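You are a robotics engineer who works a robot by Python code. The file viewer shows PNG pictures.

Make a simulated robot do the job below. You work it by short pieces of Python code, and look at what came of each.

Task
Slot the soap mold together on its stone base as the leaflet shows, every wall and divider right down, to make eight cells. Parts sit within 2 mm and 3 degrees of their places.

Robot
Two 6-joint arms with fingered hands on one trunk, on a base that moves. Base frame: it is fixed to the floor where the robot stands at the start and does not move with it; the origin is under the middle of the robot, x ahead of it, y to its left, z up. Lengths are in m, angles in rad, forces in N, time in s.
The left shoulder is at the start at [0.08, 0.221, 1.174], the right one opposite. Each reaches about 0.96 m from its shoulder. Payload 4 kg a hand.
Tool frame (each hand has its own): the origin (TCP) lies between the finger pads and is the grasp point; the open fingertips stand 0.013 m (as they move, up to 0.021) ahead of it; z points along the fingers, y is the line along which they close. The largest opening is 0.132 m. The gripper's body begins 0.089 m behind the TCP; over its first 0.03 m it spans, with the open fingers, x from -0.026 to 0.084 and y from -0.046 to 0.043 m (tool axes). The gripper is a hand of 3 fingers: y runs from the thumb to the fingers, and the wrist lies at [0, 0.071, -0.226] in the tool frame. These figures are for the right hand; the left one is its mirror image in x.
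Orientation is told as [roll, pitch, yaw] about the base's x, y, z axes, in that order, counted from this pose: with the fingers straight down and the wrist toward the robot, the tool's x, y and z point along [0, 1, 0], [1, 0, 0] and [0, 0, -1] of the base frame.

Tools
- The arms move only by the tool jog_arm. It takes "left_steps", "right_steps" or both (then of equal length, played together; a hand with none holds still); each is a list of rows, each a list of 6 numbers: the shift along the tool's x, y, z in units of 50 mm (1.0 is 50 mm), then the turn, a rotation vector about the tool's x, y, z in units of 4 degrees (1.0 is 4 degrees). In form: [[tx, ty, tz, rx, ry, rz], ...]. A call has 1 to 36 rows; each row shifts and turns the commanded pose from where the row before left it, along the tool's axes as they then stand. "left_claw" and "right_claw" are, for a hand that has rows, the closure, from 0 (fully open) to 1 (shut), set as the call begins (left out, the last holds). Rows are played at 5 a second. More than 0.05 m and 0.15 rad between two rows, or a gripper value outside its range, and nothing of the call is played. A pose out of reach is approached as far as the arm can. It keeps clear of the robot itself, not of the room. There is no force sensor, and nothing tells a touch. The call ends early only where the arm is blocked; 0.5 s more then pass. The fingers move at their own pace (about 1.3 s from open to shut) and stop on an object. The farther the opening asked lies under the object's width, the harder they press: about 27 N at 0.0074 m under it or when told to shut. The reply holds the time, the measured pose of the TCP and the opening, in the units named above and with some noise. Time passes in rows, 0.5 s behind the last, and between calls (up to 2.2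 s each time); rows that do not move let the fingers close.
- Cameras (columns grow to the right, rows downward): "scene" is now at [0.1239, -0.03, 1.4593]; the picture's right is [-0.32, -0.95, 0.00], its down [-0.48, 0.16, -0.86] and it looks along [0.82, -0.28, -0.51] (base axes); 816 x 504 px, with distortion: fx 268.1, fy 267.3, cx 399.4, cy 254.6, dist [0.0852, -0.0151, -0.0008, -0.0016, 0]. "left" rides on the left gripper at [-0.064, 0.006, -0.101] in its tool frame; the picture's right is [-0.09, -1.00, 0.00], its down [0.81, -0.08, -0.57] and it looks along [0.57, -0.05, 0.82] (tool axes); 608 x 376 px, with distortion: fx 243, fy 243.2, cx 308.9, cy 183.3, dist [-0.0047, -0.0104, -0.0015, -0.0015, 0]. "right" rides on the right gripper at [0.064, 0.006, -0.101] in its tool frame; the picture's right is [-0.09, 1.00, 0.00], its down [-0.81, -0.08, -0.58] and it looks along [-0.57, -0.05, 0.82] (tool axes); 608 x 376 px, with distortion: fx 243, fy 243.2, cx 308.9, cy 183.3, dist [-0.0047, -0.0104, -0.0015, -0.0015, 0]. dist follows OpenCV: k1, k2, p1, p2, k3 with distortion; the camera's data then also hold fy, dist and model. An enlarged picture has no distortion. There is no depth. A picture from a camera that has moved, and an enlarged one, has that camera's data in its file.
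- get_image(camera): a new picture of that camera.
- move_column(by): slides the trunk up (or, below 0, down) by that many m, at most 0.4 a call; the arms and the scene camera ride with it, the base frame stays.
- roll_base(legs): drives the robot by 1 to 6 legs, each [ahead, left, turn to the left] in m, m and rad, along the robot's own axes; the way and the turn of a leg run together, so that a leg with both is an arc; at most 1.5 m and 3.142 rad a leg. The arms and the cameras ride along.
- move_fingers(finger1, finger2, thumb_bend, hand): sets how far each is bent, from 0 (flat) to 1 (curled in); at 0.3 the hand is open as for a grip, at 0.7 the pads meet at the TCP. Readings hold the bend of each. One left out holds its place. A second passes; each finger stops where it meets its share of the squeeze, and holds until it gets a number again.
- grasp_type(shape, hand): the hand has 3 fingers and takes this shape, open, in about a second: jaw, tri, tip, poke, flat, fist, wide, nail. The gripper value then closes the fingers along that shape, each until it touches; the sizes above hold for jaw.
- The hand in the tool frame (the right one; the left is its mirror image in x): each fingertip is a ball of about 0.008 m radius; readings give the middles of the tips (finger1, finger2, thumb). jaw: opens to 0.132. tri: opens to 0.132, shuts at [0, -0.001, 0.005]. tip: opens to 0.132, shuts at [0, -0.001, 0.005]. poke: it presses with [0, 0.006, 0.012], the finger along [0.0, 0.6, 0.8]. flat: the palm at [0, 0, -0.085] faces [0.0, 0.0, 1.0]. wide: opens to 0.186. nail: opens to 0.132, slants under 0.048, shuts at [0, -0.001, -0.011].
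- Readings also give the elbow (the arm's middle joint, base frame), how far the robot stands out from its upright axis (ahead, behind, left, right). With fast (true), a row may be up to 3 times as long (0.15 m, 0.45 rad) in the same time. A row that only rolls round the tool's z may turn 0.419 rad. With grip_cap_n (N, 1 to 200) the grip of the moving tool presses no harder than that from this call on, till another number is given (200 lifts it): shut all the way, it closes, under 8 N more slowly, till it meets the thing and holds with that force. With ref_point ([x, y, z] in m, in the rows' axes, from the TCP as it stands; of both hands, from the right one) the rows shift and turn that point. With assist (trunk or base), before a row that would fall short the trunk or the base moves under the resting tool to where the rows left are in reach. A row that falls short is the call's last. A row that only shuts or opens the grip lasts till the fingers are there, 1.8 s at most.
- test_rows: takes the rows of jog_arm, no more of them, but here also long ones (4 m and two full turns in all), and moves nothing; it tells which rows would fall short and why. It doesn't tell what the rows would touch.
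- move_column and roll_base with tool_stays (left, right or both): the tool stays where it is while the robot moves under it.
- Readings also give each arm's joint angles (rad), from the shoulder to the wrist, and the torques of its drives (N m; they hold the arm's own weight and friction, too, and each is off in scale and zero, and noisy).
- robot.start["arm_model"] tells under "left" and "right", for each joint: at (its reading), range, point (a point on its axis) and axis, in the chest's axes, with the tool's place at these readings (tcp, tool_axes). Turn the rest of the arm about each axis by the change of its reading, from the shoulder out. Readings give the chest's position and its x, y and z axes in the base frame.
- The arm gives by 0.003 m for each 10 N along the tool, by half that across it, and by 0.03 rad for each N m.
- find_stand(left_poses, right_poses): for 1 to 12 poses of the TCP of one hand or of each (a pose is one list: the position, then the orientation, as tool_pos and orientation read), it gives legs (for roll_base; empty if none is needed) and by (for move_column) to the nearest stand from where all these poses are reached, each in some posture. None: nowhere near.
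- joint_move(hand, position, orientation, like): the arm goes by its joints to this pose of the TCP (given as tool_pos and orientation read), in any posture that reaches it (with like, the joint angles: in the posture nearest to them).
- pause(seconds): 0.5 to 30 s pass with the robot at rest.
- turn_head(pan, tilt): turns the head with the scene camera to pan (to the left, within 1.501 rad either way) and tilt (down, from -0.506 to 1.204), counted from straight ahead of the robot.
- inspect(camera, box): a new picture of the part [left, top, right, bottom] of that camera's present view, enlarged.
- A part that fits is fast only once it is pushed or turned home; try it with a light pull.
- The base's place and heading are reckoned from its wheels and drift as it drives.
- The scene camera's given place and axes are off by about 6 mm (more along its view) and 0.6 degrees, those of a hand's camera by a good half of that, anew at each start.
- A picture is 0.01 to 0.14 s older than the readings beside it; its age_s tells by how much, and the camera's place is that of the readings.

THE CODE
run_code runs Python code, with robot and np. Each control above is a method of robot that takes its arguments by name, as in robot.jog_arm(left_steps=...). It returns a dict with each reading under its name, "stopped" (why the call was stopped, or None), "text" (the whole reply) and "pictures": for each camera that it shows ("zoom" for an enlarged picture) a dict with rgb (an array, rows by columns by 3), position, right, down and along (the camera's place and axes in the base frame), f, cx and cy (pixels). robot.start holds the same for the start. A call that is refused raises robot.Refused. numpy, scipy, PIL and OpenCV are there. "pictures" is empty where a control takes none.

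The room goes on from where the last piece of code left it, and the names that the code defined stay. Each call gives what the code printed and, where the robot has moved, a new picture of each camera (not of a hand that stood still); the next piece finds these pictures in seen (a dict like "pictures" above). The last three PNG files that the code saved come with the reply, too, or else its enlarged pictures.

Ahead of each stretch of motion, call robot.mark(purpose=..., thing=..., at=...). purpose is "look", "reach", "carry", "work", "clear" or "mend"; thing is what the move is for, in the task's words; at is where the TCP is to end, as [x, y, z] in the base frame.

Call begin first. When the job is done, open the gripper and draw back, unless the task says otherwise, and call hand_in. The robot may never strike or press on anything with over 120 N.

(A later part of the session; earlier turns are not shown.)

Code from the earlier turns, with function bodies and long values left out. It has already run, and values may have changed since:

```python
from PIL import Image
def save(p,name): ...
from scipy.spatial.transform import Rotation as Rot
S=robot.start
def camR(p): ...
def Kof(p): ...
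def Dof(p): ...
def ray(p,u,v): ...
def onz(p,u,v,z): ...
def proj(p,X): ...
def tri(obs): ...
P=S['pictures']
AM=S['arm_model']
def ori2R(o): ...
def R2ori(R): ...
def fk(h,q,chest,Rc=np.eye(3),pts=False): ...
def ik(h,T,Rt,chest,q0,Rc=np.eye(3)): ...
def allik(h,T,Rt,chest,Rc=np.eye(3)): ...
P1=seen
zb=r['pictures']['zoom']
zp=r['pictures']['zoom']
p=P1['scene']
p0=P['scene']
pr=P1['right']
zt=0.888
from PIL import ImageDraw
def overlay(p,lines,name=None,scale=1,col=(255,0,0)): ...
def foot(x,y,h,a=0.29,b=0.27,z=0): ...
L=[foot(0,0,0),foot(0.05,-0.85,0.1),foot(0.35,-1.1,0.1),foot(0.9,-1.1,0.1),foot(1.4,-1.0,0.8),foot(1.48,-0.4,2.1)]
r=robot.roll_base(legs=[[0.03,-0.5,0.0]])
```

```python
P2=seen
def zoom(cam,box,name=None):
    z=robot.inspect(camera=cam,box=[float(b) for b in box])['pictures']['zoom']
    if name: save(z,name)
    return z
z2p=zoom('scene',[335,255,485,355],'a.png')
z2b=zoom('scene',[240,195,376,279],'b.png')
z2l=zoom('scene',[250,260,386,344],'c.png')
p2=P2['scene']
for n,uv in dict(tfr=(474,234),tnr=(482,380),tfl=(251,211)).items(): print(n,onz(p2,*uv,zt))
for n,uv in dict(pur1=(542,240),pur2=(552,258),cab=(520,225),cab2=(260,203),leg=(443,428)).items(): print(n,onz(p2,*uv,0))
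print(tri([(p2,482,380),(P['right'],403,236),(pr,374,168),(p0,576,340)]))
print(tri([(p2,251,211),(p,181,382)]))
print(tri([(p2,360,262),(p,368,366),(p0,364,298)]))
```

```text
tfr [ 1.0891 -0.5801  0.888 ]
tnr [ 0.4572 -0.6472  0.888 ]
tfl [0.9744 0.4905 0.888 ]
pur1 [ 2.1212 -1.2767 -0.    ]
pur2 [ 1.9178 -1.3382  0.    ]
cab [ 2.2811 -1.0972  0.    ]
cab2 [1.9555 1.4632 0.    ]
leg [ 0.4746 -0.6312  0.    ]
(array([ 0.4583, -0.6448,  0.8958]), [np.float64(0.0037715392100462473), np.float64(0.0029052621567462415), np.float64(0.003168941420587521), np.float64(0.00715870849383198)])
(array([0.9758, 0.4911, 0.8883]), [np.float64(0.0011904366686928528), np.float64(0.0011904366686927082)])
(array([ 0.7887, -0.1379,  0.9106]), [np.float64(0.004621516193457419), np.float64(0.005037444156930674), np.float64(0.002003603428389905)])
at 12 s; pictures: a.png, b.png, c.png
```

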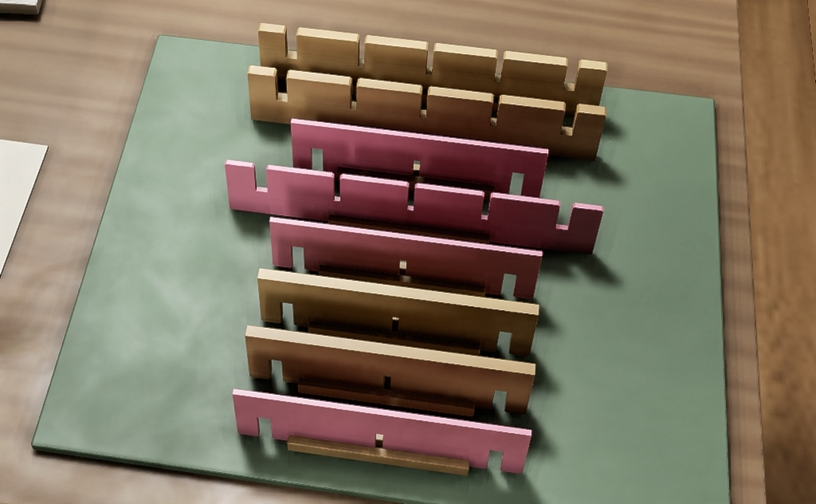

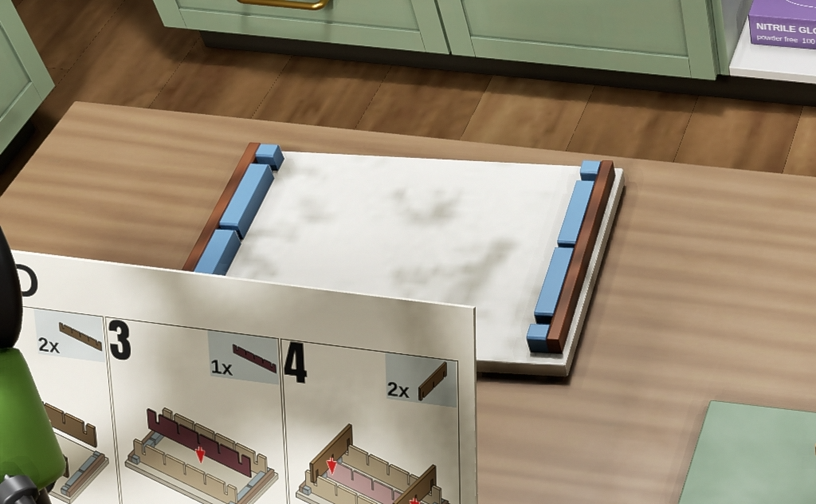

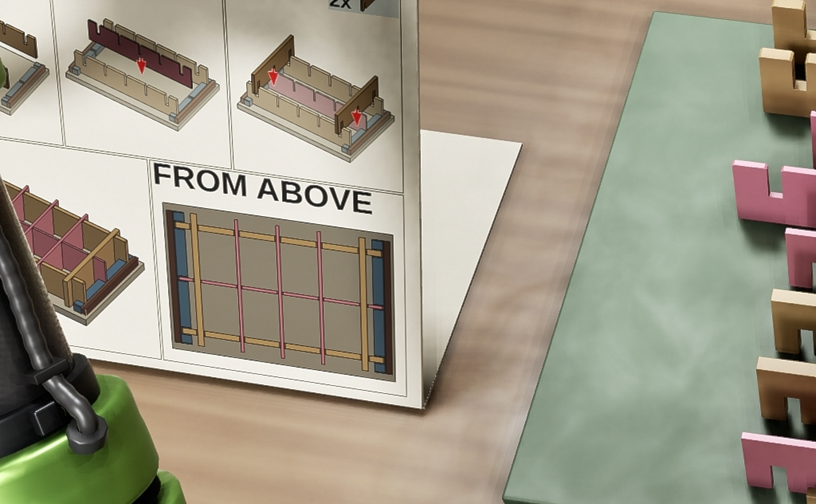

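```python
tops={'LW1':[(259,26),(607,64)],'LW2':[(248,68),(606,108)],'D1':[(291,121),(548,151)],'LD':[(225,162),(604,207)],'D2':[(269,218),(543,253)],'E1':[(258,272),(539,309)],'E2':[(245,330),(536,368)],'D3':[(232,391),(532,431)]}
left1={'LW1':(182,110),'LW2':(201,147),'D1':(262,170),'LD':(244,226),'D2':(309,250),'E1':(334,293),'E2':(363,339),'D3':(396,394)}
C={}
for k,(a,b) in tops.items():
    X,e=tri([(z2p,*a),(zp,*left1[k])])
    A=onz(z2p,*a,0.94);B=onz(z2p,*b,0.94);C[k]=(A+B)/2
    print(k,X,C[k],round(np.linalg.norm(A-B),4),round(np.degrees(np.arctan2(*(A-B)[1::-1])),2))
print(tri([(z2b,613,161),(zb,547,95)]),tri([(z2b,250,143),(zb,122,255)]))
for uv in [(613,161),(250,143),(560,341),(567,245),(230,229)]: print(onz(z2b,*uv,0.918))
```

```text
LW1 [ 0.7831 -0.2306  0.9576] [ 0.8056 -0.361   0.94  ] 0.271 96.44
LW2 [ 0.7408 -0.2348  0.9567] [ 0.7636 -0.3655  0.94  ] 0.2716 96.48
D1 [ 0.7032 -0.2792  0.9537] [ 0.7191 -0.3706  0.94  ] 0.1896 96.36
LD [ 0.6557 -0.2444  0.9558] [ 0.6769 -0.3756  0.94  ] 0.2719 96.46
D2 [ 0.6192 -0.288   0.9546] [ 0.6346 -0.3801  0.94  ] 0.1912 96.1
E1 [ 0.5789 -0.2926  0.9528] [ 0.5918 -0.3848  0.94  ] 0.1903 96.11
E2 [ 0.5358 -0.2975  0.9554] [ 0.5491 -0.3896  0.94  ] 0.191 96.44
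D3 [ 0.4922 -0.3026  0.956 ] [ 0.5065 -0.3944  0.94  ] 0.1908 96.54
(array([0.9911, 0.012 , 0.9188]), [np.float64(0.003093313064339402), np.float64(0.003093313064339205)]) (array([0.9337, 0.291 , 0.9246]), [np.float64(0.0029310250254080826), np.float64(0.002931025025408049)])
[0.9876 0.0112 0.918 ]
[0.9359 0.2952 0.918 ]
[ 0.8033 -0.0244  0.918 ]
[0.8929 0.0089 0.918 ]
[0.8457 0.259  0.918 ]
at 12 s; pictures: none, as the robot has not moved
```

```python
def Rz(a): return Rot.from_euler('z',a).as_matrix()
Bc=np.array([0.87,0.135]);bn=np.radians(190.5);bu=np.array([np.cos(bn),np.sin(bn)]);bv=np.array([bu[1],-bu[0]])
rgL=np.array(AM['left']['range']);idx=[0,1,3,4,5,6]
def evalstand(x,y,h,cz,poses,verbose=False):
    out=[]
    for n,T,phi in poses:
        best=None
        for q7 in (-2.5,2.5):
            q,e=ik('left',np.array(T),ori2R([0,0,phi]),np.array([x,y,cz]),[0.3,0.6,0,1.0,0,-1.2,q7],Rz(h))
            if best is None or e<best[1]: best=(q,e)
        q,e=best;mg=np.minimum(q-rgL[:,0],rgL[:,1]-q)[idx].min()
        el=fk('left',q,np.array([x,y,cz]),Rz(h),True)[2][3]
        if verbose: print(n,q.round(2),round(e,4),round(mg,2),el.round(2))
        out.append((e,mg))
    return out
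ph=np.radians(6.3)
posesA=[(k,[*C[k][:2],z],ph) for k in ('LW1','LD') for z in (0.935,1.03)]+[('b%d'%s,[*(Bc+s*0.07*bu),z],np.radians(10.5)) for s in (-1,1) for z in (0.94,1.03)]
posesB=[(k,[*C[k][:2],z],ph) for k in ('D1','D3') for z in (0.935,1.03)]+[('b%d'%s,[*(Bc+s*0.105*bv),z],np.radians(-79.5)) for s in (-1,1) for z in (0.94,1.03)]
tn=np.array([0.9944,0.1058]);t0=np.array([1.089,-0.58])
def standx(y,h,gap=0.05):
    d=h-np.arctan2(tn[1],tn[0]);sup=0.17*abs(np.cos(d))+0.14*abs(np.sin(d))+0.12
    return t0[0]+(sup+gap-(y-t0[1])*tn[1])/tn[0]
for y,h,cz,ps in [(-0.37,125,1.42,posesA),(-0.1,125,1.36,posesB),(-0.12,115,1.36,posesB)]:
    x=standx(y,np.radians(h));print('stand',x,y,h,cz);evalstand(x,y,np.radians(h),cz,ps,True)
```

```text
stand 1.4435283652655615 -0.37 125 1.42
LW1 [ 0.73 -0.03  0.    2.05 -0.22 -1.36 -2.83] 0.0 0.17 [ 1.19 -0.43  1.04]
LW1 [ 0.73  0.1   0.    2.22 -0.22 -1.65 -2.9 ] 0.0 0.11 [ 1.15 -0.42  1.05]
LD [ 0.82  0.29  0.    1.65 -0.17 -1.26 -2.9 ] 0.0 0.1 [ 1.08 -0.41  1.07]
LD [ 0.82  0.38  0.    1.81 -0.16 -1.51 -2.94] 0.0 0.06 [ 1.04 -0.41  1.09]
b-1 [-0.27  0.76  0.    0.89 -0.69 -1.53 -1.74] 0.0 0.47 [ 1.12 -0.16  1.18]
b-1 [-0.27  0.79  0.    1.1  -0.7  -1.72 -1.9 ] 0.0 0.29 [ 1.12 -0.16  1.18]
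b1 [-0.06  0.97  0.    0.5  -0.68 -1.26 -1.79] 0.0 0.46 [ 1.05 -0.15  1.24]
b1 [-0.06  0.93  0.    0.83 -0.65 -1.49 -1.98] 0.0 0.52 [ 1.05 -0.16  1.23]
stand 1.4148014947909033 -0.1 125 1.36
D1 [ 1.42  0.27  0.    1.86  0.22 -1.47  2.84] 0.0 0.16 [ 1.07 -0.22  1.01]
D1 [ 1.42  0.41  0.    1.97  0.22 -1.72  2.9 ] 0.0 0.1 [ 1.02 -0.25  1.03]
D3 [ 1.31  0.86  0.    0.86  0.17 -1.05  2.87] 0.0 0.14 [ 0.9  -0.27  1.15]
D3 [ 1.31  0.92  0.    1.03  0.16 -1.27  2.91] 0.0 0.09 [ 0.89 -0.27  1.16]
b-1 [ 0.55 -0.05  0.    2.28  0.57 -1.76  2.41] 0.0 0.24 [ 1.17 -0.15  0.98]
b-1 [ 0.55  0.13  0.    2.4   0.63 -2.01  2.59] 0.0019 0.0 [ 1.11 -0.13  0.99]
b1 [ 0.17  0.32  0.    1.8   0.37 -1.52  2.65] 0.0 0.36 [ 1.08 -0.05  1.02]
b1 [ 0.17  0.45  0.    1.91  0.37 -1.74  2.73] 0.0 0.27 [ 1.05 -0.02  1.04]
stand 1.3996435458482273 -0.12 115 1.36
D1 [ 1.66  0.25  0.    1.89  0.26 -1.49  2.79] 0.0 0.21 [ 1.06 -0.21  1.01]
D1 [ 1.66  0.39  0.    2.01  0.27 -1.74  2.86] 0.0 0.14 [ 1.01 -0.23  1.03]
D3 [ 1.53  0.8   0.    0.97  0.2  -1.11  2.83] 0.0 0.17 [ 0.89 -0.26  1.13]
D3 [ 1.53  0.87  0.    1.12  0.18 -1.32  2.88] 0.0 0.13 [ 0.88 -0.26  1.15]
b-1 [ 0.76 -0.12  0.    2.36  0.59 -1.78  2.39] 0.0 0.21 [ 1.17 -0.15  0.98]
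b-1 [ 0.75  0.05  0.    2.49  0.65 -2.01  2.58] 0.0081 0.0 [ 1.11 -0.12  0.99]
b1 [ 0.34  0.25  0.    1.91  0.36 -1.55  2.66] 0.0 0.34 [ 1.08 -0.05  1.01]
b1 [ 0.34  0.39  0.    2.02  0.37 -1.78  2.75] 0.0 0.23 [ 1.04 -0.02  1.03]
at 12 s; pictures: none, as the robot has not moved
```

```python
robot.mark(purpose='reach',thing='far side of the table, for the stone base and the walls',at=[1.48,-0.33,1.226])
r=robot.roll_base(legs=[[0.05,-0.53,0.0],[1.0,0,0.1]]); print(r['stopped'],r['robot x, y, heading'])
```

```text
None [1.0639, -0.9641, 0.097]
at 21 s; pictures: scene, right, left
```

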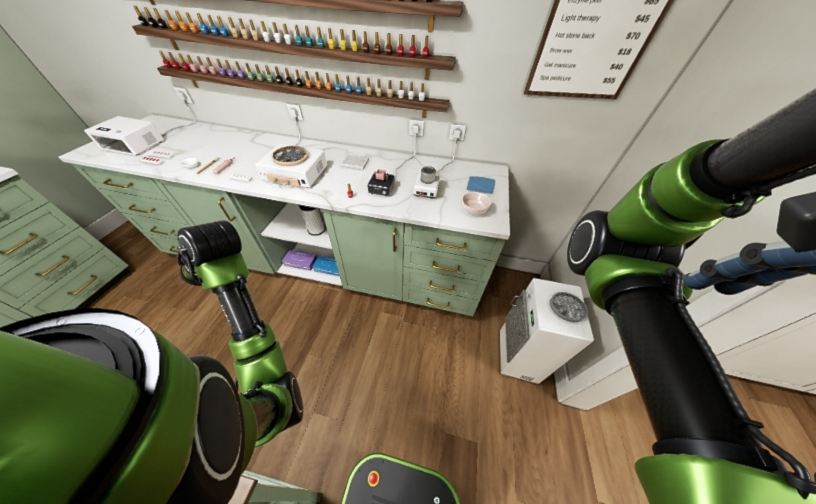

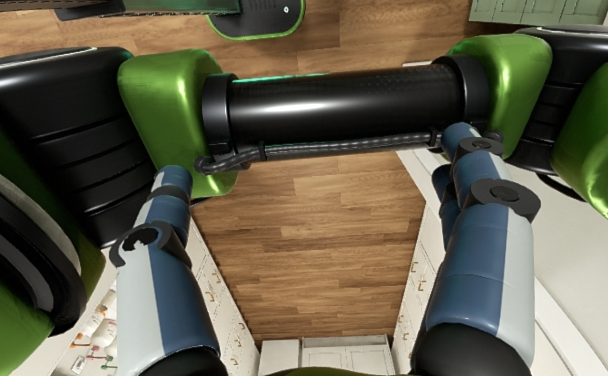

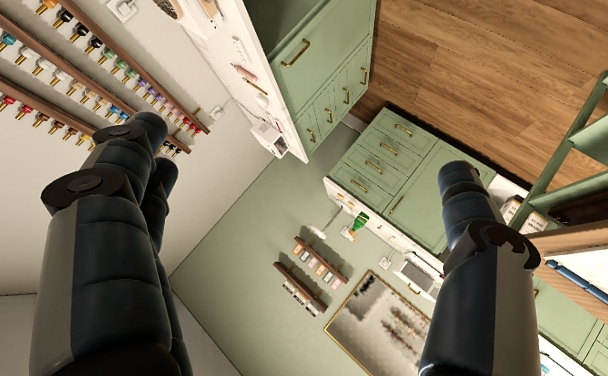

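```python
p3=seen['scene']
print(onz(p3,255,480,0.89),onz(p3,320,493,0),onz(p3,473,315,0),onz(p3,277,273,0))
def leg(a,b):
    th=b[2]-a[2];d=Rz(-a[2])[:2,:2]@(np.array(b[:2])-np.array(a[:2]))
    V=np.eye(2) if abs(th)<1e-6 else np.array([[np.sin(th),-(1-np.cos(th))],[1-np.cos(th),np.sin(th)]])/th
    return [*np.linalg.solve(V,d),th]
a=r['robot x, y, heading'];b=[1.53,-0.62,1.4];c=[1.47,-0.40,np.radians(125)]
print(leg(a,b),leg(b,c))
robot.mark(purpose='reach',thing='far side of the table, for the stone base and the walls',at=[0.72,-0.375,1.226])
r=robot.roll_base(legs=[leg(a,b),leg(b,c)]); print(r['text'])
```

```text
[ 1.0992 -0.593   0.89  ] [ 1.0793 -0.5673  0.    ] [ 2.2581 -1.1046  0.    ] [2.1009 0.4549 0.    ]
[np.float64(0.6185269104023438), np.float64(-0.0699163356368984), 1.303] [np.float64(0.23369575965156783), np.float64(0.010808552633636273), np.float64(0.7816615649929122)]
time_s: 28.0
left_tool_pos: [0.7134, -0.4095, 1.2264]
left_orientation: [0.837, -0.623, 1.928]
left_finger_gap: 0.1319
left_shape: jaw
left_bend: [0.3, 0.3, 0.3]
left_fingertips: [[-0.012, 0.074, 0.0052], [0.0117, 0.0737, 0.0049], [0.0003, -0.0751, 0.0042]]
left_joint angles: [0.665, 0.241, 0.0, 2.232, -0.595, -1.995, -0.801]
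left_joint torques: [-0.49, 11.97, -0.46, 5.58, -0.28, 0.59, 0.18]
left_elbow: [1.1171, -0.4455, 1.147]
right_tool_pos: [1.4906, -0.0668, 1.5556]
right_orientation: [0.0, -0.002, 2.217]
right_finger_gap: 0.1319
right_shape: jaw
right_bend: [0.3, 0.3, 0.3]
right_fingertips: [[0.0123, 0.0738, 0.0053], [-0.0122, 0.0746, 0.005], [-0.0004, -0.0751, 0.0036]]
right_joint angles: [0.021, 1.375, 0.0, 2.278, 0.016, 1.937, -0.01]
right_joint torques: [-2.36, 15.05, 0.0, -2.99, -0.24, -0.13, -0.13]
right_elbow: [1.374, 0.0946, 1.4682]
trunk travel left (down, up): [-0.754, 0.086]
robot x, y, heading: [1.4654, -0.4037, 2.217]
stands out: [0.528, 0.29, 0.634, 0.293]
chest position: [1.4613, -0.4051, 1.5014]
chest axes: [[-0.6012, 0.7991, -0.002], [-0.7991, -0.6012, -0.0004], [-0.0016, 0.0013, 1.0]]
head pan, tilt: [0.251, 0.85]
cut short: leg 1
at 28 s; pictures: scene, right, left
```

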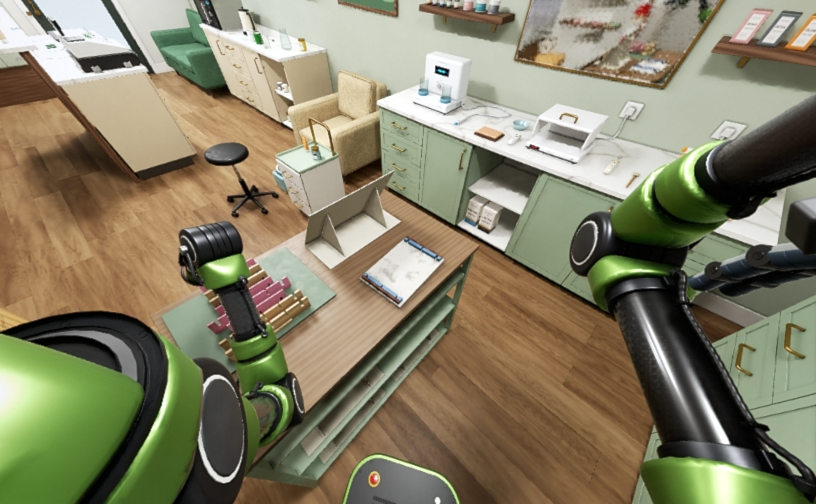

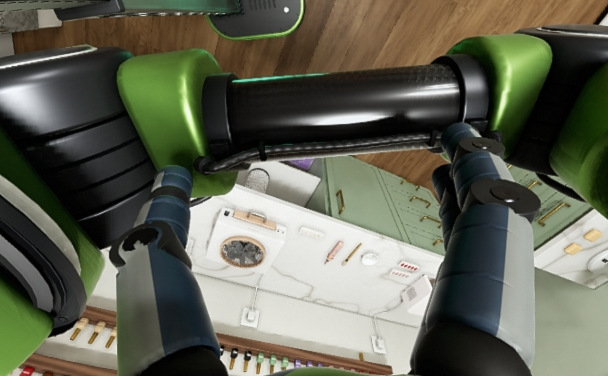

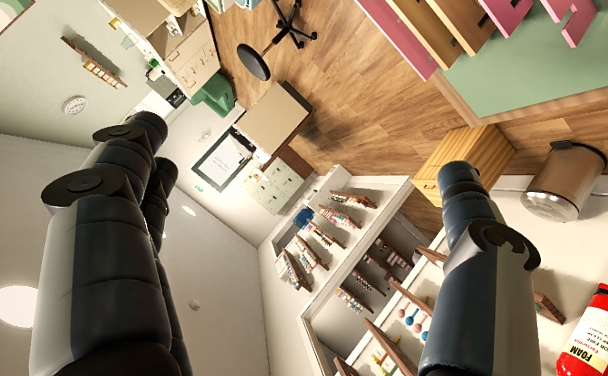

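```python
P4=seen;p4=seen['scene'];print(r['stopped'])
z4b=zoom('scene',[335,228,471,312],'a.png')
z4p=zoom('scene',[190,255,350,365],'b.png')
for n,uv in dict(tfl=(480,246),tfr=(257,447),e=(360,345)).items(): print(n,onz(p4,*uv,0.89))
```

```text
None
tfl [0.9674 0.4543 0.89  ]
tfr [ 1.0704 -0.5467  0.89  ]
e [ 1.0141 -0.2028  0.89  ]
at 28 s; pictures: a.png, b.png
```

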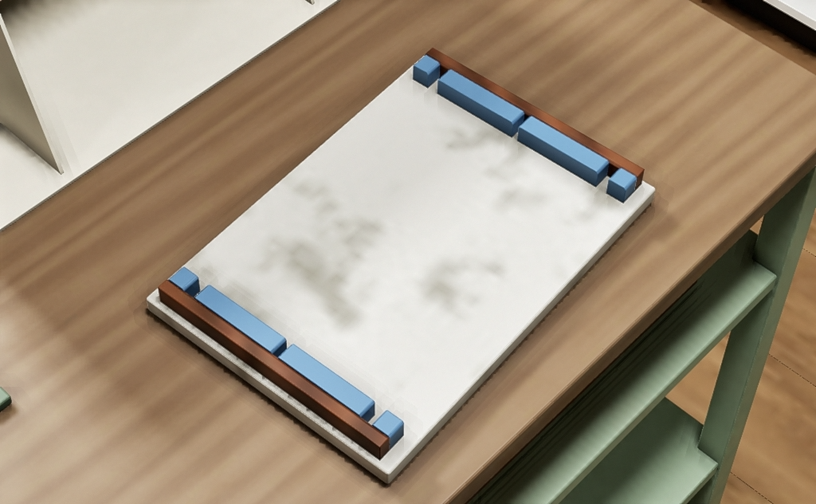

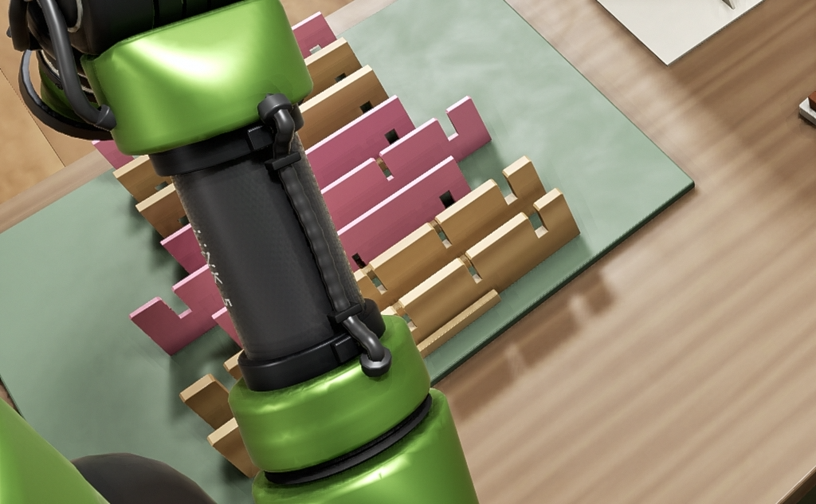

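```python
for z in (0.94,0.955):
    A=onz(z4p,470,96,z);B=onz(z4p,130,316,z);print('LD',(A+B)/2,np.linalg.norm(A-B),np.degrees(np.arctan2(*(A-B)[1::-1])))
    A=onz(z4p,558,188,z);B=onz(z4p,208,439,z);print('LW1',(A+B)/2,np.linalg.norm(A-B),np.degrees(np.arctan2(*(A-B)[1::-1])))
cs=[onz(z4b,*uv,0.925) for uv in [(432,48),(644,170),(381,446),(159,288)]];print(np.array(cs),np.mean(cs,0),np.linalg.norm(cs[0]-cs[3]),np.linalg.norm(cs[0]-cs[1]))
ST=r
def cur(r=None):
    r=r or ST
    return np.array(r['left_tool_pos']),ori2R(r['left_orientation'])
def chest(r=None):
    r=r or ST
    return np.array(r['chest position']),np.array(r['chest axes']).T
def rows_from(poses):
    rows=[]
    for (T0,Ra),(T1,Rb) in zip(poses[:-1],poses[1:]):
        rows.append([*(Ra.T@(T1-T0)/0.05),*(Rot.from_matrix(Ra.T@Rb).as_rotvec()/np.radians(4))])
    return [[float(x) for x in w] for w in rows]
def ease(n):
    t=np.linspace(0,1,n+1); return 0.5*t+0.5*(3*t**2-2*t**3)
def jointpath(T,Rt,n,qlike=None):
    ch,Rc=chest();q0=np.array(ST['left_joint angles']);q1,e=ik('left',T,Rt,ch,qlike if qlike is not None else q0,Rc)
    Ta,Ra=cur();F0=fk('left',q0,ch,Rc);out=[]
    for s in ease(n):
        a,b=fk('left',q0+(q1-q0)*s,ch,Rc)
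        out.append((a+(Ta-F0[0])*(1-s),Rot.from_rotvec(Rot.from_matrix(Ra@F0[1].T).as_rotvec()*(1-s)).as_matrix()@b))
    return out,q1,e
G=onz(z4p,383,313,0.95)
A=onz(z4p,558,188,0.95);B=onz(z4p,208,439,0.95);G=(A+B)/2;print(G)
ps,q1,e=jointpath(np.array([G[0],G[1],1.07]),ori2R([0,0,np.radians(6.0)]),20,[0.7,0.1,0,2.0,-0.2,-1.4,-2.8])
print(q1,e);rw=rows_from(ps);print(np.array([a for a,b in ps])[::2]);print(np.abs(np.array(rw)).max(0))
print(robot.test_rows(left_steps=rw)['text'])
```

```text
LD [ 0.6567 -0.4114  0.94  ] 0.2723300994126042 97.20329132302902
LW1 [ 0.7835 -0.3948  0.94  ] 0.27263741865215874 97.40579345124634
LD [ 0.6699 -0.4099  0.955 ] 0.2673344390344838 97.20329132302903
LW1 [ 0.7944 -0.3936  0.955 ] 0.26763612076811527 97.40579345124631
[[ 0.7453  0.2211  0.925 ]
 [ 0.9269  0.2589  0.925 ]
 [ 0.9844 -0.0171  0.925 ]
 [ 0.8036 -0.0558  0.925 ]] [0.865  0.1018 0.925 ] 0.28304425795136745 0.18551044794594015
[ 0.7908 -0.394   0.95  ]
[ 0.6941  0.1246  0.      2.044  -0.2147 -1.5008 -2.8648] 3.841330434068794e-09
[[ 0.7134 -0.4095  1.2264]
 [ 0.7159 -0.3974  1.2145]
 [ 0.7219 -0.383   1.1979]
 [ 0.732  -0.3697  1.1781]
 [ 0.7455 -0.3606  1.1567]
 [ 0.7603 -0.3575  1.1355]
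 [ 0.7737 -0.3605  1.116 ]
 [ 0.7836 -0.368   1.0994]
 [ 0.7892 -0.3776  1.0861]
 [ 0.7911 -0.3869  1.0764]
 [ 0.7908 -0.394   1.07  ]]
[0.2424 0.0331 0.124  0.2862 1.123  1.6916]
every row is in reach
left fingertips at the last pose, as now bent (base frame): [[0.866, -0.397, 1.066], [0.863, -0.373, 1.066], [0.716, -0.401, 1.067]]
at 28 s; pictures: scene
```

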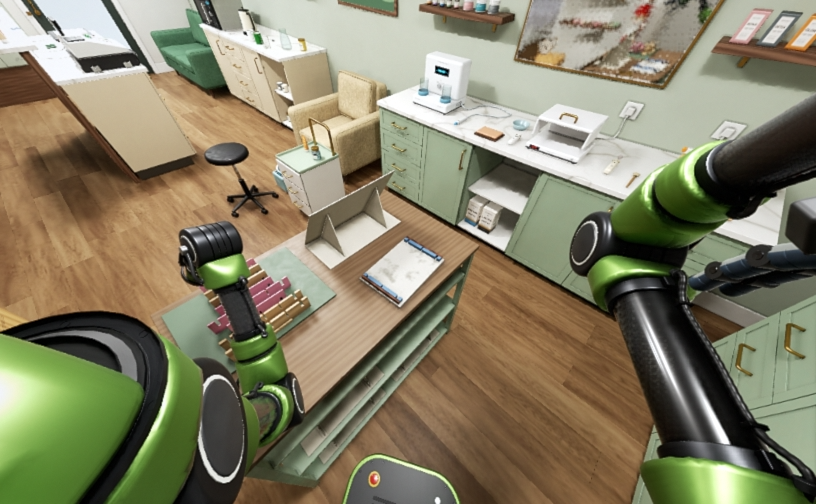

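```python
Bc=np.array([0.865,0.102]);bn=np.radians(191.8);bu=np.array([np.cos(bn),np.sin(bn)]);bv=np.array([bu[1],-bu[0]])
posesA=[(k,[*c,z],np.radians(7.3)) for k,c in (('LW1',(0.79,-0.394)),('LD',(0.665,-0.41))) for z in (0.935,1.03)]+[('b%d'%s,[*(Bc+s*0.07*bu),z],np.radians(11.8)) for s in (-1,1) for z in (0.935,1.03)]
for cz in (1.5,1.42): evalstand(1.4613,-0.4051,2.216,cz,posesA,True)
```

```text
LW1 [ 0.69  0.02  0.    1.76 -0.26 -1.13 -2.75] 0.0 0.25 [ 1.19 -0.46  1.13]
LW1 [ 0.69  0.08  0.    1.97 -0.23 -1.39 -2.82] 0.0 0.18 [ 1.17 -0.46  1.13]
LD [ 0.78  0.35  0.    1.32 -0.21 -1.01 -2.82] 0.0 0.18 [ 1.08 -0.45  1.16]
LD [ 0.78  0.39  0.    1.55 -0.18 -1.27 -2.87] 0.0 0.13 [ 1.06 -0.45  1.17]
b-1 [-0.27  0.98  0.    0.21 -0.76 -1.16 -1.44] 0.0112 0.18 [ 1.12 -0.17  1.33]
b-1 [-0.27  0.85  0.    0.74 -0.69 -1.49 -1.72] 0.0 0.52 [ 1.13 -0.19  1.28]
b1 [-0.07  1.    0.    0.21 -0.77 -1.   -1.58] 0.0389 0.18 [ 1.06 -0.19  1.33]
b1 [-0.07  1.12  0.    0.21 -0.72 -1.14 -1.7 ] 0.0077 0.18 [ 1.05 -0.18  1.37]
LW1 [ 0.69  0.07  0.    1.94 -0.24 -1.35 -2.81] 0.0 0.19 [ 1.18 -0.46  1.05]
LW1 [ 0.69  0.19  0.    2.1  -0.23 -1.62 -2.87] 0.0 0.13 [ 1.13 -0.45  1.06]
LD [ 0.78  0.38  0.    1.52 -0.19 -1.23 -2.87] 0.0 0.14 [ 1.07 -0.45  1.09]
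LD [ 0.78  0.46  0.    1.68 -0.18 -1.47 -2.91] 0.0 0.09 [ 1.04 -0.45  1.1 ]
b-1 [-0.27  0.86  0.    0.68 -0.69 -1.45 -1.68] 0.0 0.56 [ 1.13 -0.19  1.21]
b-1 [-0.27  0.86  0.    0.96 -0.69 -1.66 -1.86] 0.0 0.35 [ 1.13 -0.19  1.21]
b1 [-0.07  1.1   0.    0.21 -0.72 -1.12 -1.68] 0.012 0.18 [ 1.05 -0.18  1.29]
b1 [-0.07  1.05  0.    0.6  -0.65 -1.4  -1.91] 0.0 0.56 [ 1.05 -0.19  1.27]
at 28 s; pictures: none, as the robot has not moved
```

```python
G=np.array([0.79,-0.394,0.95])
robot.mark(purpose='reach',thing='first long wall',at=[0.79,-0.394,1.06])
r=robot.roll_base(legs=[leg(ST['robot x, y, heading'],[1.425,-0.402,np.radians(125)])]); print(r['stopped'],r['robot x, y, heading'])
ST=robot.move_column(by=-0.11); print(ST['left_tool_pos'],ST['chest position'])
ps,q1,e=jointpath(np.array([G[0],G[1],1.06]),ori2R([0,0,np.radians(7.3)]),17,[0.7,0.1,0,2.0,-0.2,-1.4,-2.8])
rw=rows_from(ps);print(q1,np.abs(np.array(rw)).max(0),min(a[2] for a,b in ps))
ST=robot.jog_arm(left_steps=rw,left_claw=0.78);print(ST['text'])
```

```text
None [1.4256, -0.4033, 2.179]
[0.6739, -0.3806, 1.1163] [1.4208, -0.4031, 1.3921]
[ 0.724   0.2021  0.      2.3051 -0.2397 -1.8351 -2.9215] [0.2505 0.056  0.0197 0.3227 1.2997 1.9404] 1.0594643165114153
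Traceback (most recent call last):
  File "code21", line 8, in <module>
    ST=robot.jog_arm(left_steps=rw,left_claw=0.78);print(ST['text'])
Refused: row 7 steps farther than a row can; nothing moved
at 32 s; pictures: scene, right, left
```

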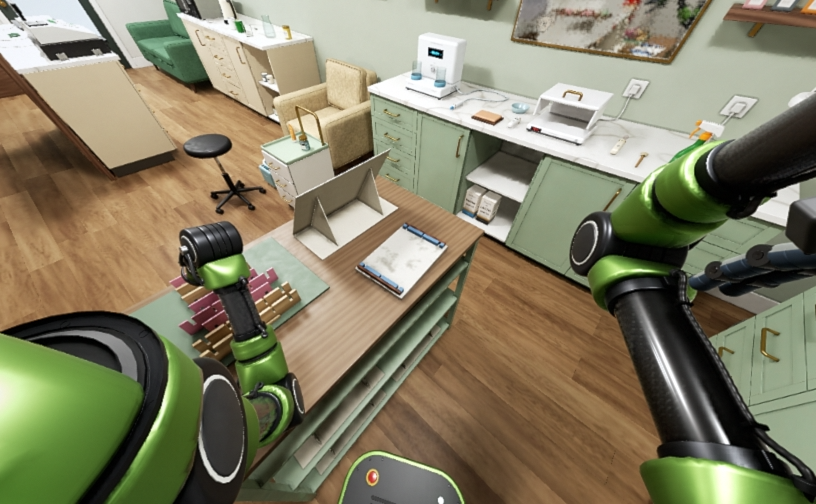

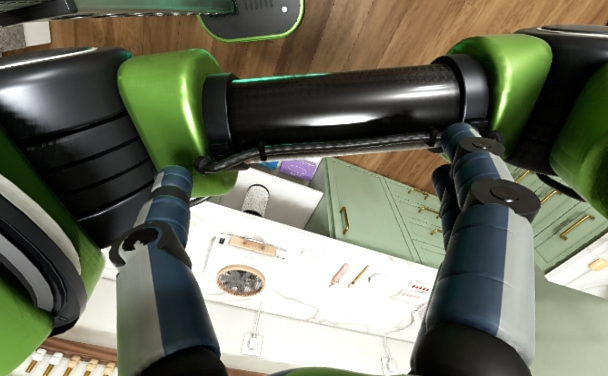

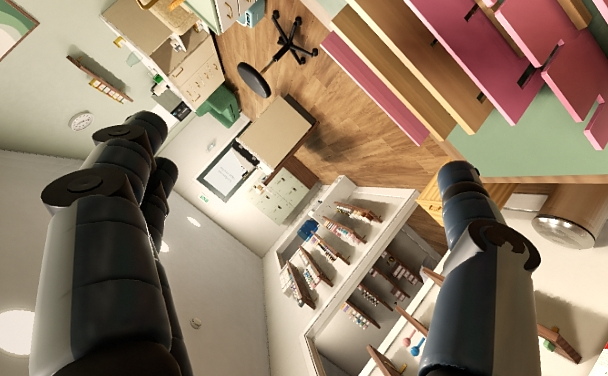

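```python
P5=seen
z5b=zoom('scene',[335,218,471,302]); z5p=zoom('scene',[160,258,320,368])
ps,q1,e=jointpath(np.array([G[0],G[1],1.06]),ori2R([0,0,np.radians(7.3)]),20,[0.7,0.1,0,2.0,-0.2,-1.4,-2.8])
rw=rows_from(ps)
ST=robot.jog_arm(left_steps=rw,left_claw=0.78);print(ST['text'])
```

```text
time_s: 36.9
left_tool_pos: [0.7903, -0.3942, 1.0608]
left_orientation: [0.0, 0.002, 0.126]
left_finger_gap: 0.0296
left_shape: jaw
left_bend: [0.62, 0.62, 0.61]
left_fingertips: [[-0.0117, 0.022, 0.0047], [0.0126, 0.0224, 0.0045], [-0.0001, -0.0232, 0.0036]]
left_joint angles: [0.731, 0.201, 0.0, 2.316, -0.232, -1.84, -2.927]
left_joint torques: [-0.32, 10.25, -0.35, 6.05, -0.16, 0.39, 0.05]
left_elbow: [1.0856, -0.4409, 1.0331]
right_tool_pos: [1.4616, -0.0661, 1.4466]
right_orientation: [0.0, -0.002, 2.181]
right_finger_gap: 0.1319
right_shape: jaw
right_bend: [0.3, 0.3, 0.3]
right_fingertips: [[0.0123, 0.0738, 0.0053], [-0.0122, 0.0746, 0.005], [-0.0004, -0.0751, 0.0036]]
right_joint angles: [0.021, 1.374, 0.0, 2.278, 0.014, 1.937, -0.01]
right_joint torques: [-1.61, 16.08, 0.02, -2.64, -0.14, -0.26, -0.15]
right_elbow: [1.3507, 0.0972, 1.3526]
left joints allow a turn about the tool's z of: [0.0, -0.524]
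trunk travel left (down, up): [-0.644, 0.196]
robot x, y, heading: [1.4259, -0.4034, 2.179]
stands out: [0.528, 0.29, 0.576, 0.293]
chest position: [1.4207, -0.403, 1.3921]
chest axes: [[-0.573, 0.8196, -0.0024], [-0.8196, -0.573, -0.0006], [-0.0018, 0.0016, 1.0]]
head pan, tilt: [0.251, 0.85]
at 37 s; pictures: scene, left, 036_zoom.png, 037_zoom.png
```

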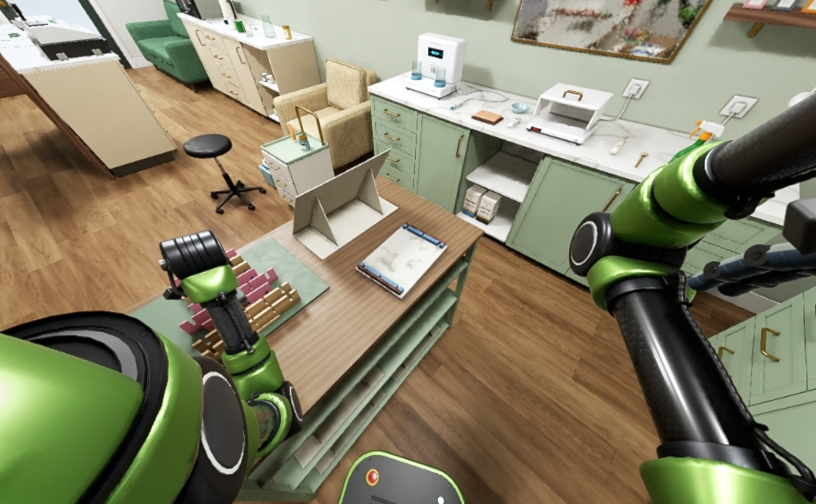

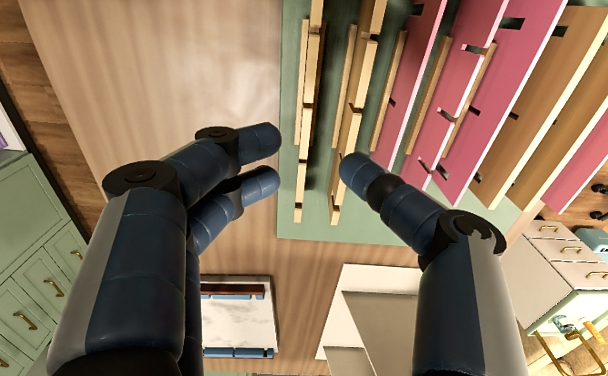

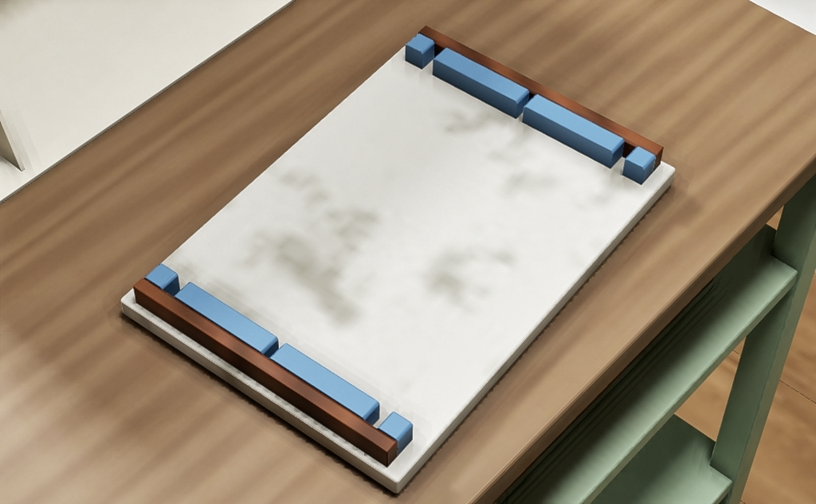

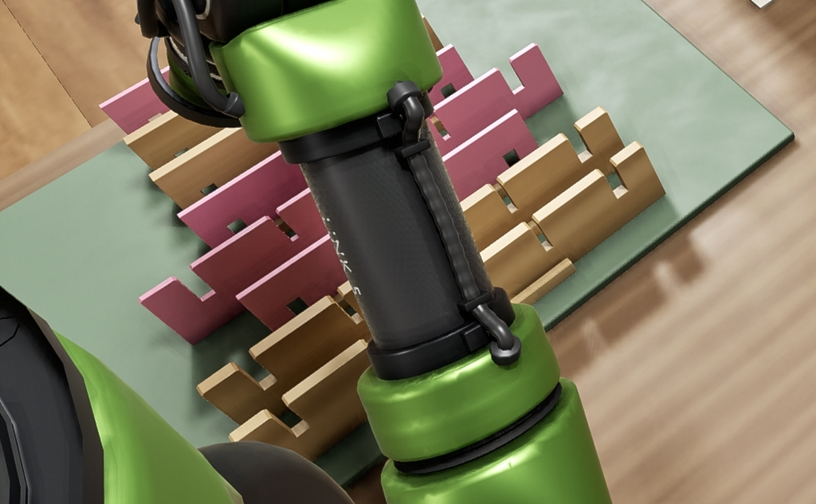

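```python
ims=[robot.get_image(camera='left') for i in range(8)]
print(ims[0].keys(), ims[0]['text'])
pp=[list(i['pictures'].values())[0] for i in ims]
print(np.array([np.r_[q['position'],q['right'],q['along']] for q in pp]))
za=zoom('left',[240,0,440,124],'a.png'); zb_=zoom('left',[240,110,440,234],'b.png'); zc=zoom('left',[170,265,330,365],'c.png')
print({k:v for k,v in za.items() if k!='rgb'},za['rgb'].shape)
```

```text
dict_keys(['stopped', 'text', 'taken', 'pictures']) taken
[[ 0.8055 -0.4554  1.1615 -0.9762 -0.217   0.0018 -0.1265  0.5626 -0.8169]
 [ 0.8055 -0.4554  1.1615 -0.9762 -0.217   0.0018 -0.1265  0.5626 -0.8169]
 [ 0.8055 -0.4554  1.1615 -0.9762 -0.217   0.0018 -0.1265  0.5626 -0.8169]
 [ 0.8055 -0.4554  1.1615 -0.9762 -0.217   0.0018 -0.1265  0.5626 -0.8169]
 [ 0.8055 -0.4554  1.1615 -0.9762 -0.217   0.0018 -0.1265  0.5626 -0.8169]
 [ 0.8055 -0.4554  1.1615 -0.9762 -0.217   0.0018 -0.1265  0.5626 -0.8169]
 [ 0.8055 -0.4554  1.1615 -0.9762 -0.217   0.0018 -0.1265  0.5626 -0.8169]
 [ 0.8055 -0.4554  1.1615 -0.9762 -0.217   0.0018 -0.1265  0.5626 -0.8169]]
{'position': array([ 0.8055, -0.4554,  1.1615]), 'right': array([-0.9762, -0.217 ,  0.0018]), 'down': array([-0.1762,  0.7977,  0.5767]), 'along': array([-0.1265,  0.5626, -0.8169]), 'f': 729.6, 'cx': 207.8, 'cy': 555.2, 'age_s': 0.015} (378, 608, 3)
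at 37 s; pictures: a.png, b.png, c.png
```

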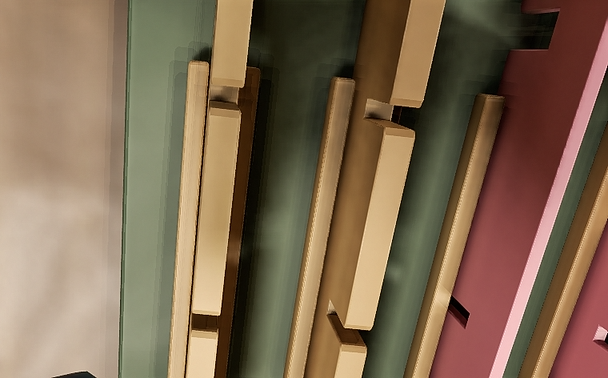

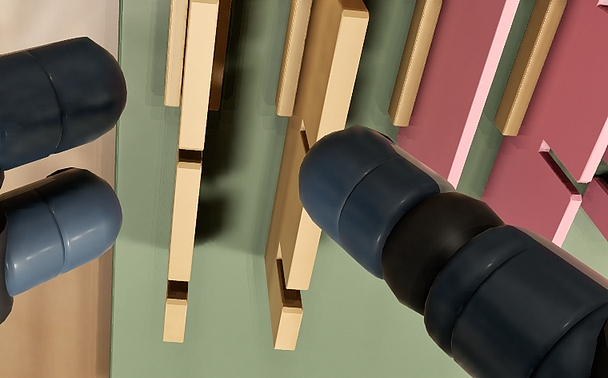

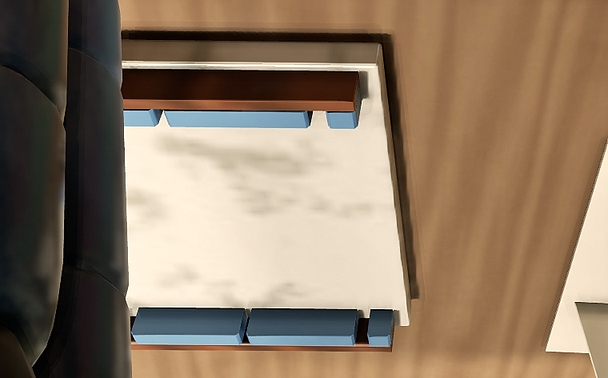

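```python
from scipy.ndimage import map_coordinates, gaussian_filter
def camtool(pic,st):
    T,Rt=cur(st); return Rt.T@(np.array(pic['position'])-T),Rt.T@camR(pic)
for pic,st in [(P['left'],S),(P4['left'],None),(seen['left'],ST)]:
    if st: print(camtool(pic,st))
print(proj(zb_,[cur()[0]+cur()[1]@np.array(t) for t in ST['left_fingertips']]))
for n,pic,uv in [('s-1',za,(227,93)),('s0',za,(205,324)),('s1',zb_,(190,156)),('s2',zb_,(178,290)),('end',zb_,(174,342))]:
    print(n,onz(pic,*uv,0.95))
print(tri([(zb_,174,342),(z5p,639,145)]))
zf=zoom('left',[225,112,385,212],'a.png')
```

```text
(array([-0.0647,  0.0057, -0.0995]), array([[-0.0952,  0.814 ,  0.573 ],
       [-0.9955, -0.0766, -0.0565],
       [-0.0021, -0.5758,  0.8176]]))
(array([-0.0626,  0.0072, -0.1007]), array([[-0.0926,  0.8135,  0.574 ],
       [-0.9957, -0.0757, -0.0532],
       [ 0.0002, -0.5765,  0.817 ]]))
[[ 83.7346  91.0549]
 [ 81.9434 218.967 ]
 [355.3859 180.6799]]
s-1 [ 0.7982 -0.4462  0.95  ]
s0 [ 0.7913 -0.3897  0.95  ]
s1 [ 0.7846 -0.3347  0.95  ]
s2 [ 0.7772 -0.2769  0.95  ]
end [ 0.7736 -0.25    0.95  ]
(array([ 0.7771, -0.2586,  0.9547]), [np.float64(0.0038268198393861972), np.float64(0.0038268198393862883)])
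at 37 s; pictures: a.png
```

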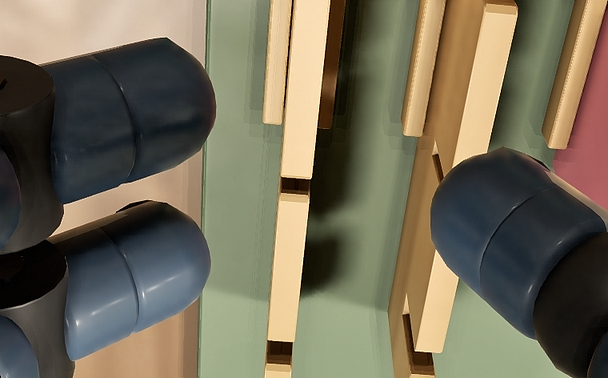

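```python
for i in range(4):
    st=robot.pause(seconds=0.5); pic=robot.get_image(camera='left')['pictures']['left']
    print(st['left_tool_pos'],st['left_orientation'],pic['position'],pic['right'],pic['along'],st['left_joint angles'],st['left_fingertips'][0])
```

```text
[0.7904, -0.3941, 1.0608] [0.0, 0.0, 0.126] [ 0.8056 -0.4554  1.1614] [-0.9762 -0.217   0.0014] [-0.1263  0.5626 -0.817 ] [0.731, 0.201, 0.0, 2.316, -0.232, -1.84, -2.927] [-0.0117, 0.022, 0.0047]
[0.7904, -0.3941, 1.0608] [0.0, 0.0, 0.126] [ 0.8056 -0.4554  1.1614] [-0.9762 -0.217   0.0015] [-0.1263  0.5626 -0.817 ] [0.731, 0.201, 0.0, 2.316, -0.232, -1.84, -2.927] [-0.0117, 0.022, 0.0047]
[0.7903, -0.3941, 1.0608] [0.0, 0.0, 0.126] [ 0.8056 -0.4554  1.1614] [-0.9762 -0.2171  0.0015] [-0.1264  0.5626 -0.817 ] [0.731, 0.201, 0.0, 2.316, -0.232, -1.84, -2.927] [-0.0117, 0.022, 0.0047]
[0.7903, -0.3941, 1.0608] [0.0, 0.0, 0.126] [ 0.8056 -0.4554  1.1614] [-0.9762 -0.2171  0.0015] [-0.1263  0.5626 -0.817 ] [0.731, 0.201, 0.0, 2.316, -0.232, -1.84, -2.927] [-0.0117, 0.022, 0.0047]
at 39 s; pictures: scene
```

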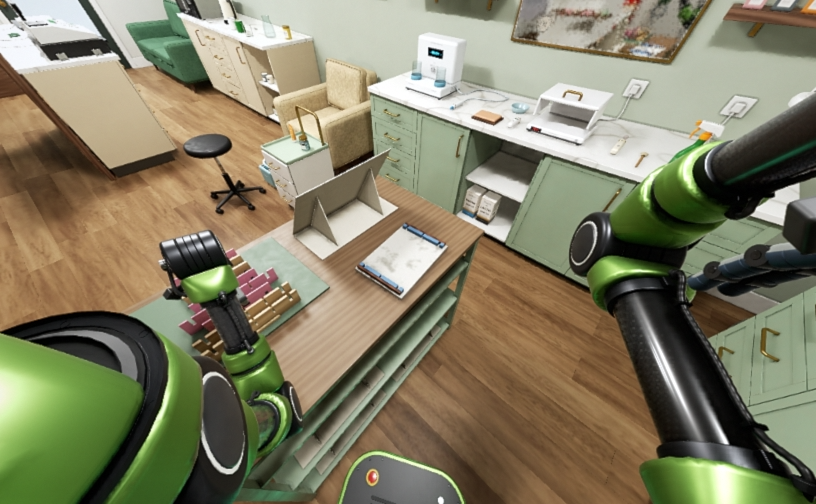

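```python
Rct=Rot.from_matrix([camtool(P['left'],S)[1],camtool(pic,st)[1]]).mean().as_matrix(); tct=np.array([-0.0637,0.0064,-0.1004])
def orth(M):
    U,_,V=np.linalg.svd(M); return U@V
def toolof(pic):
    Rt=orth(camR(pic))@Rct.T; return np.array(pic['position'])-Rt@tct,Rt
LOG=[]
def now():
    pic=robot.get_image(camera='left')['pictures']['left']; return toolof(pic)
def show():
    pic=robot.get_image(camera='left')['pictures']['left'];T,Rt=toolof(pic);LOG.append((pic,ST))
    print('t',ST['time_s'],'stop',ST['stopped'],'cam-tool',T,np.degrees(R2ori(Rt)).round(2),'| read',ST['left_tool_pos'],np.degrees(ST['left_orientation']).round(2),'gap',ST['left_finger_gap'],'q',ST['left_joint angles'],'tq',ST['left_joint torques'])
    return pic
def linepath(A,B,n):
    rv=Rot.from_matrix(A[1].T@B[1]).as_rotvec()
    return [(A[0]+(B[0]-A[0])*s,A[1]@Rot.from_rotvec(rv*s).as_matrix()) for s in ease(n)]
def go(T,Rt,step=0.02,claw=None,n=None,**kw):
    global ST
    A=now();T=np.array(T,float)
    if n is None: n=int(max(1,np.ceil(np.linalg.norm(T-A[0])/step),np.ceil(Rot.from_matrix(A[1].T@Rt).magnitude()/0.11)))
    if claw is not None: kw['left_claw']=claw
    ST=robot.jog_arm(left_steps=rows_from(linepath(A,(T,Rt),n)),**kw)
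    return show()
def Ryaw(deg): return ori2R([0,0,np.radians(deg)])
H1=dict(a=za,b=zb_,c=zc,f=zf,full=show())
H1['d']=zoom('left',[330,0,530,124]);H1['e']=zoom('left',[330,100,530,224])
robot.mark(purpose='reach',thing='first long wall',at=[0.7916,-0.391,0.94])
pic=go([0.7916,-0.3913,0.995],Ryaw(7.15),claw=0.81)
H2=dict(full=pic,a=zoom('left',[240,0,440,124],'a.png'),b=zoom('left',[220,110,420,234],'b.png'),c=zoom('left',[240,210,440,334],'c.png'))
```

```text
t 36.9 stop None cam-tool [ 0.7913 -0.3929  1.061 ] [ 0.03 -0.01  7.15] | read [0.7903, -0.3942, 1.0608] [0.   0.11 7.22] gap 0.0296 q [0.731, 0.201, 0.0, 2.316, -0.232, -1.84, -2.927] tq [-0.32, 10.25, -0.35, 6.05, -0.16, 0.39, 0.05]
t 40.2 stop None cam-tool [ 0.7905 -0.392   0.9958] [-0.03 -0.12  7.15] | read [0.7919, -0.3923, 0.9955] [0.   0.   7.22] gap 0.0247 q [0.726, 0.07, 0.0, 2.236, -0.229, -1.637, -2.875] tq [0.54, 8.68, -0.45, 6.59, -0.06, 0.51, 0.02]
at 40 s; pictures: scene, left, a.png, b.png, c.png
```

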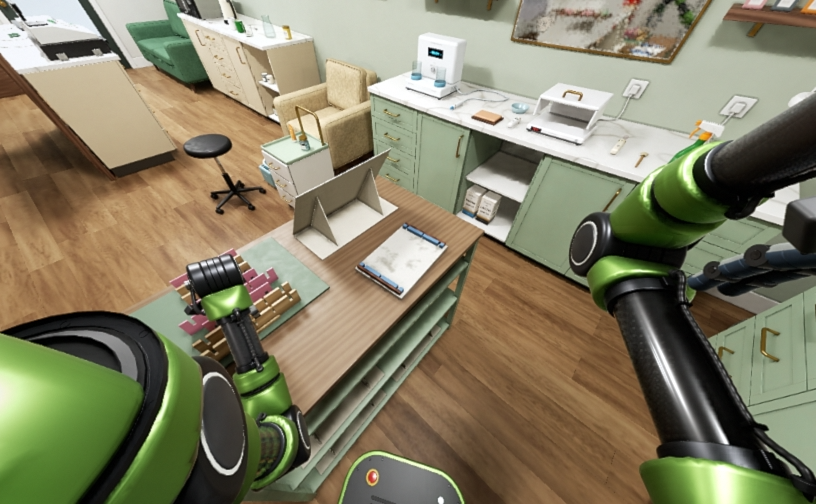

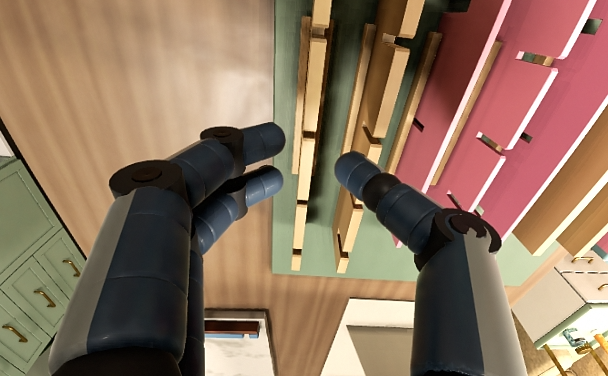

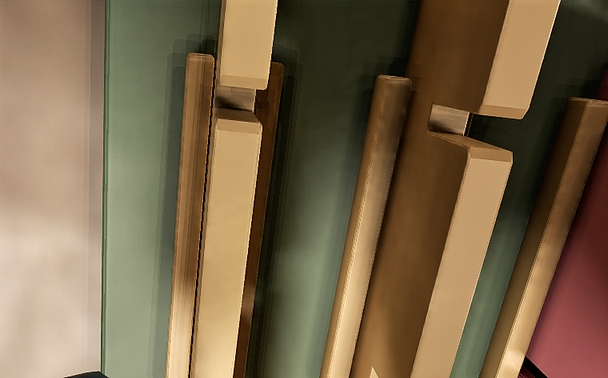

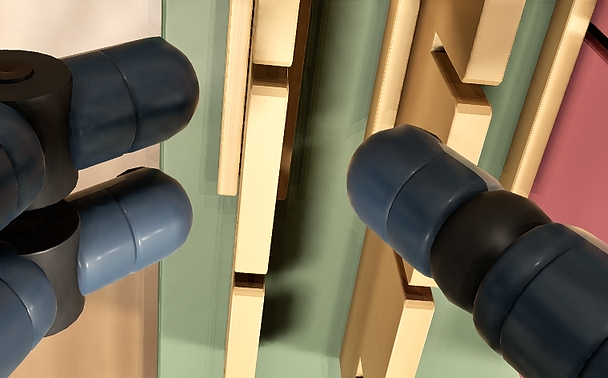

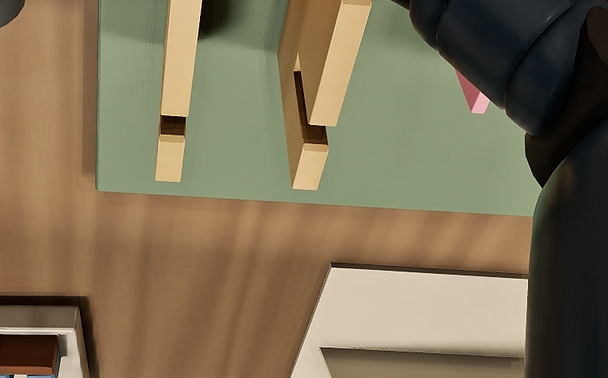

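```python
for n,a,b in [('end',('b',174,342),('c',168,181)),('LW2 e1',('b',274,349),('c',292,189)),('LW2 e2',('b',295,350),('c',317,190)),('s2 near',('b',179,281),('c',175,116)),
              ('mat',('full',277,238),('c',97,190)),('LW2 slot bottom',('a',365,118),('a',427,130)),('rail',('a',198,61),('a',200,53)),('stone',('c',380,43),('c',78,306)),('s1 near',('b',191,149),('b',251,273)),('s0 near',('a',206,315),('b',272,66))]:
    X,e=tri([(H1[a[0]],*a[1:]),(H2[b[0]],*b[1:])]);print(n,X,round(e[0]*2000,2))
```

```text
end [ 0.7736 -0.2532  0.9532] 0.93
LW2 e1 [ 0.7346 -0.2596  0.9547] 1.58
LW2 e2 [ 0.7264 -0.2607  0.9546] 1.39
s2 near [ 0.7773 -0.2829  0.9518] 1.29
mat [ 0.7906 -0.1535  0.8921] 0.21
LW2 slot bottom [ 0.7603 -0.449   0.9341] 1.98
rail [ 0.8051 -0.4544  1.1099] 1.27
stone [ 0.7874 -0.0446  0.891 ] 1.24
s1 near [ 0.7842 -0.3376  0.9503] 1.33
s0 near [ 0.7905 -0.3902  0.9424] 1.33
at 40 s; pictures: none, as the robot has not moved
```

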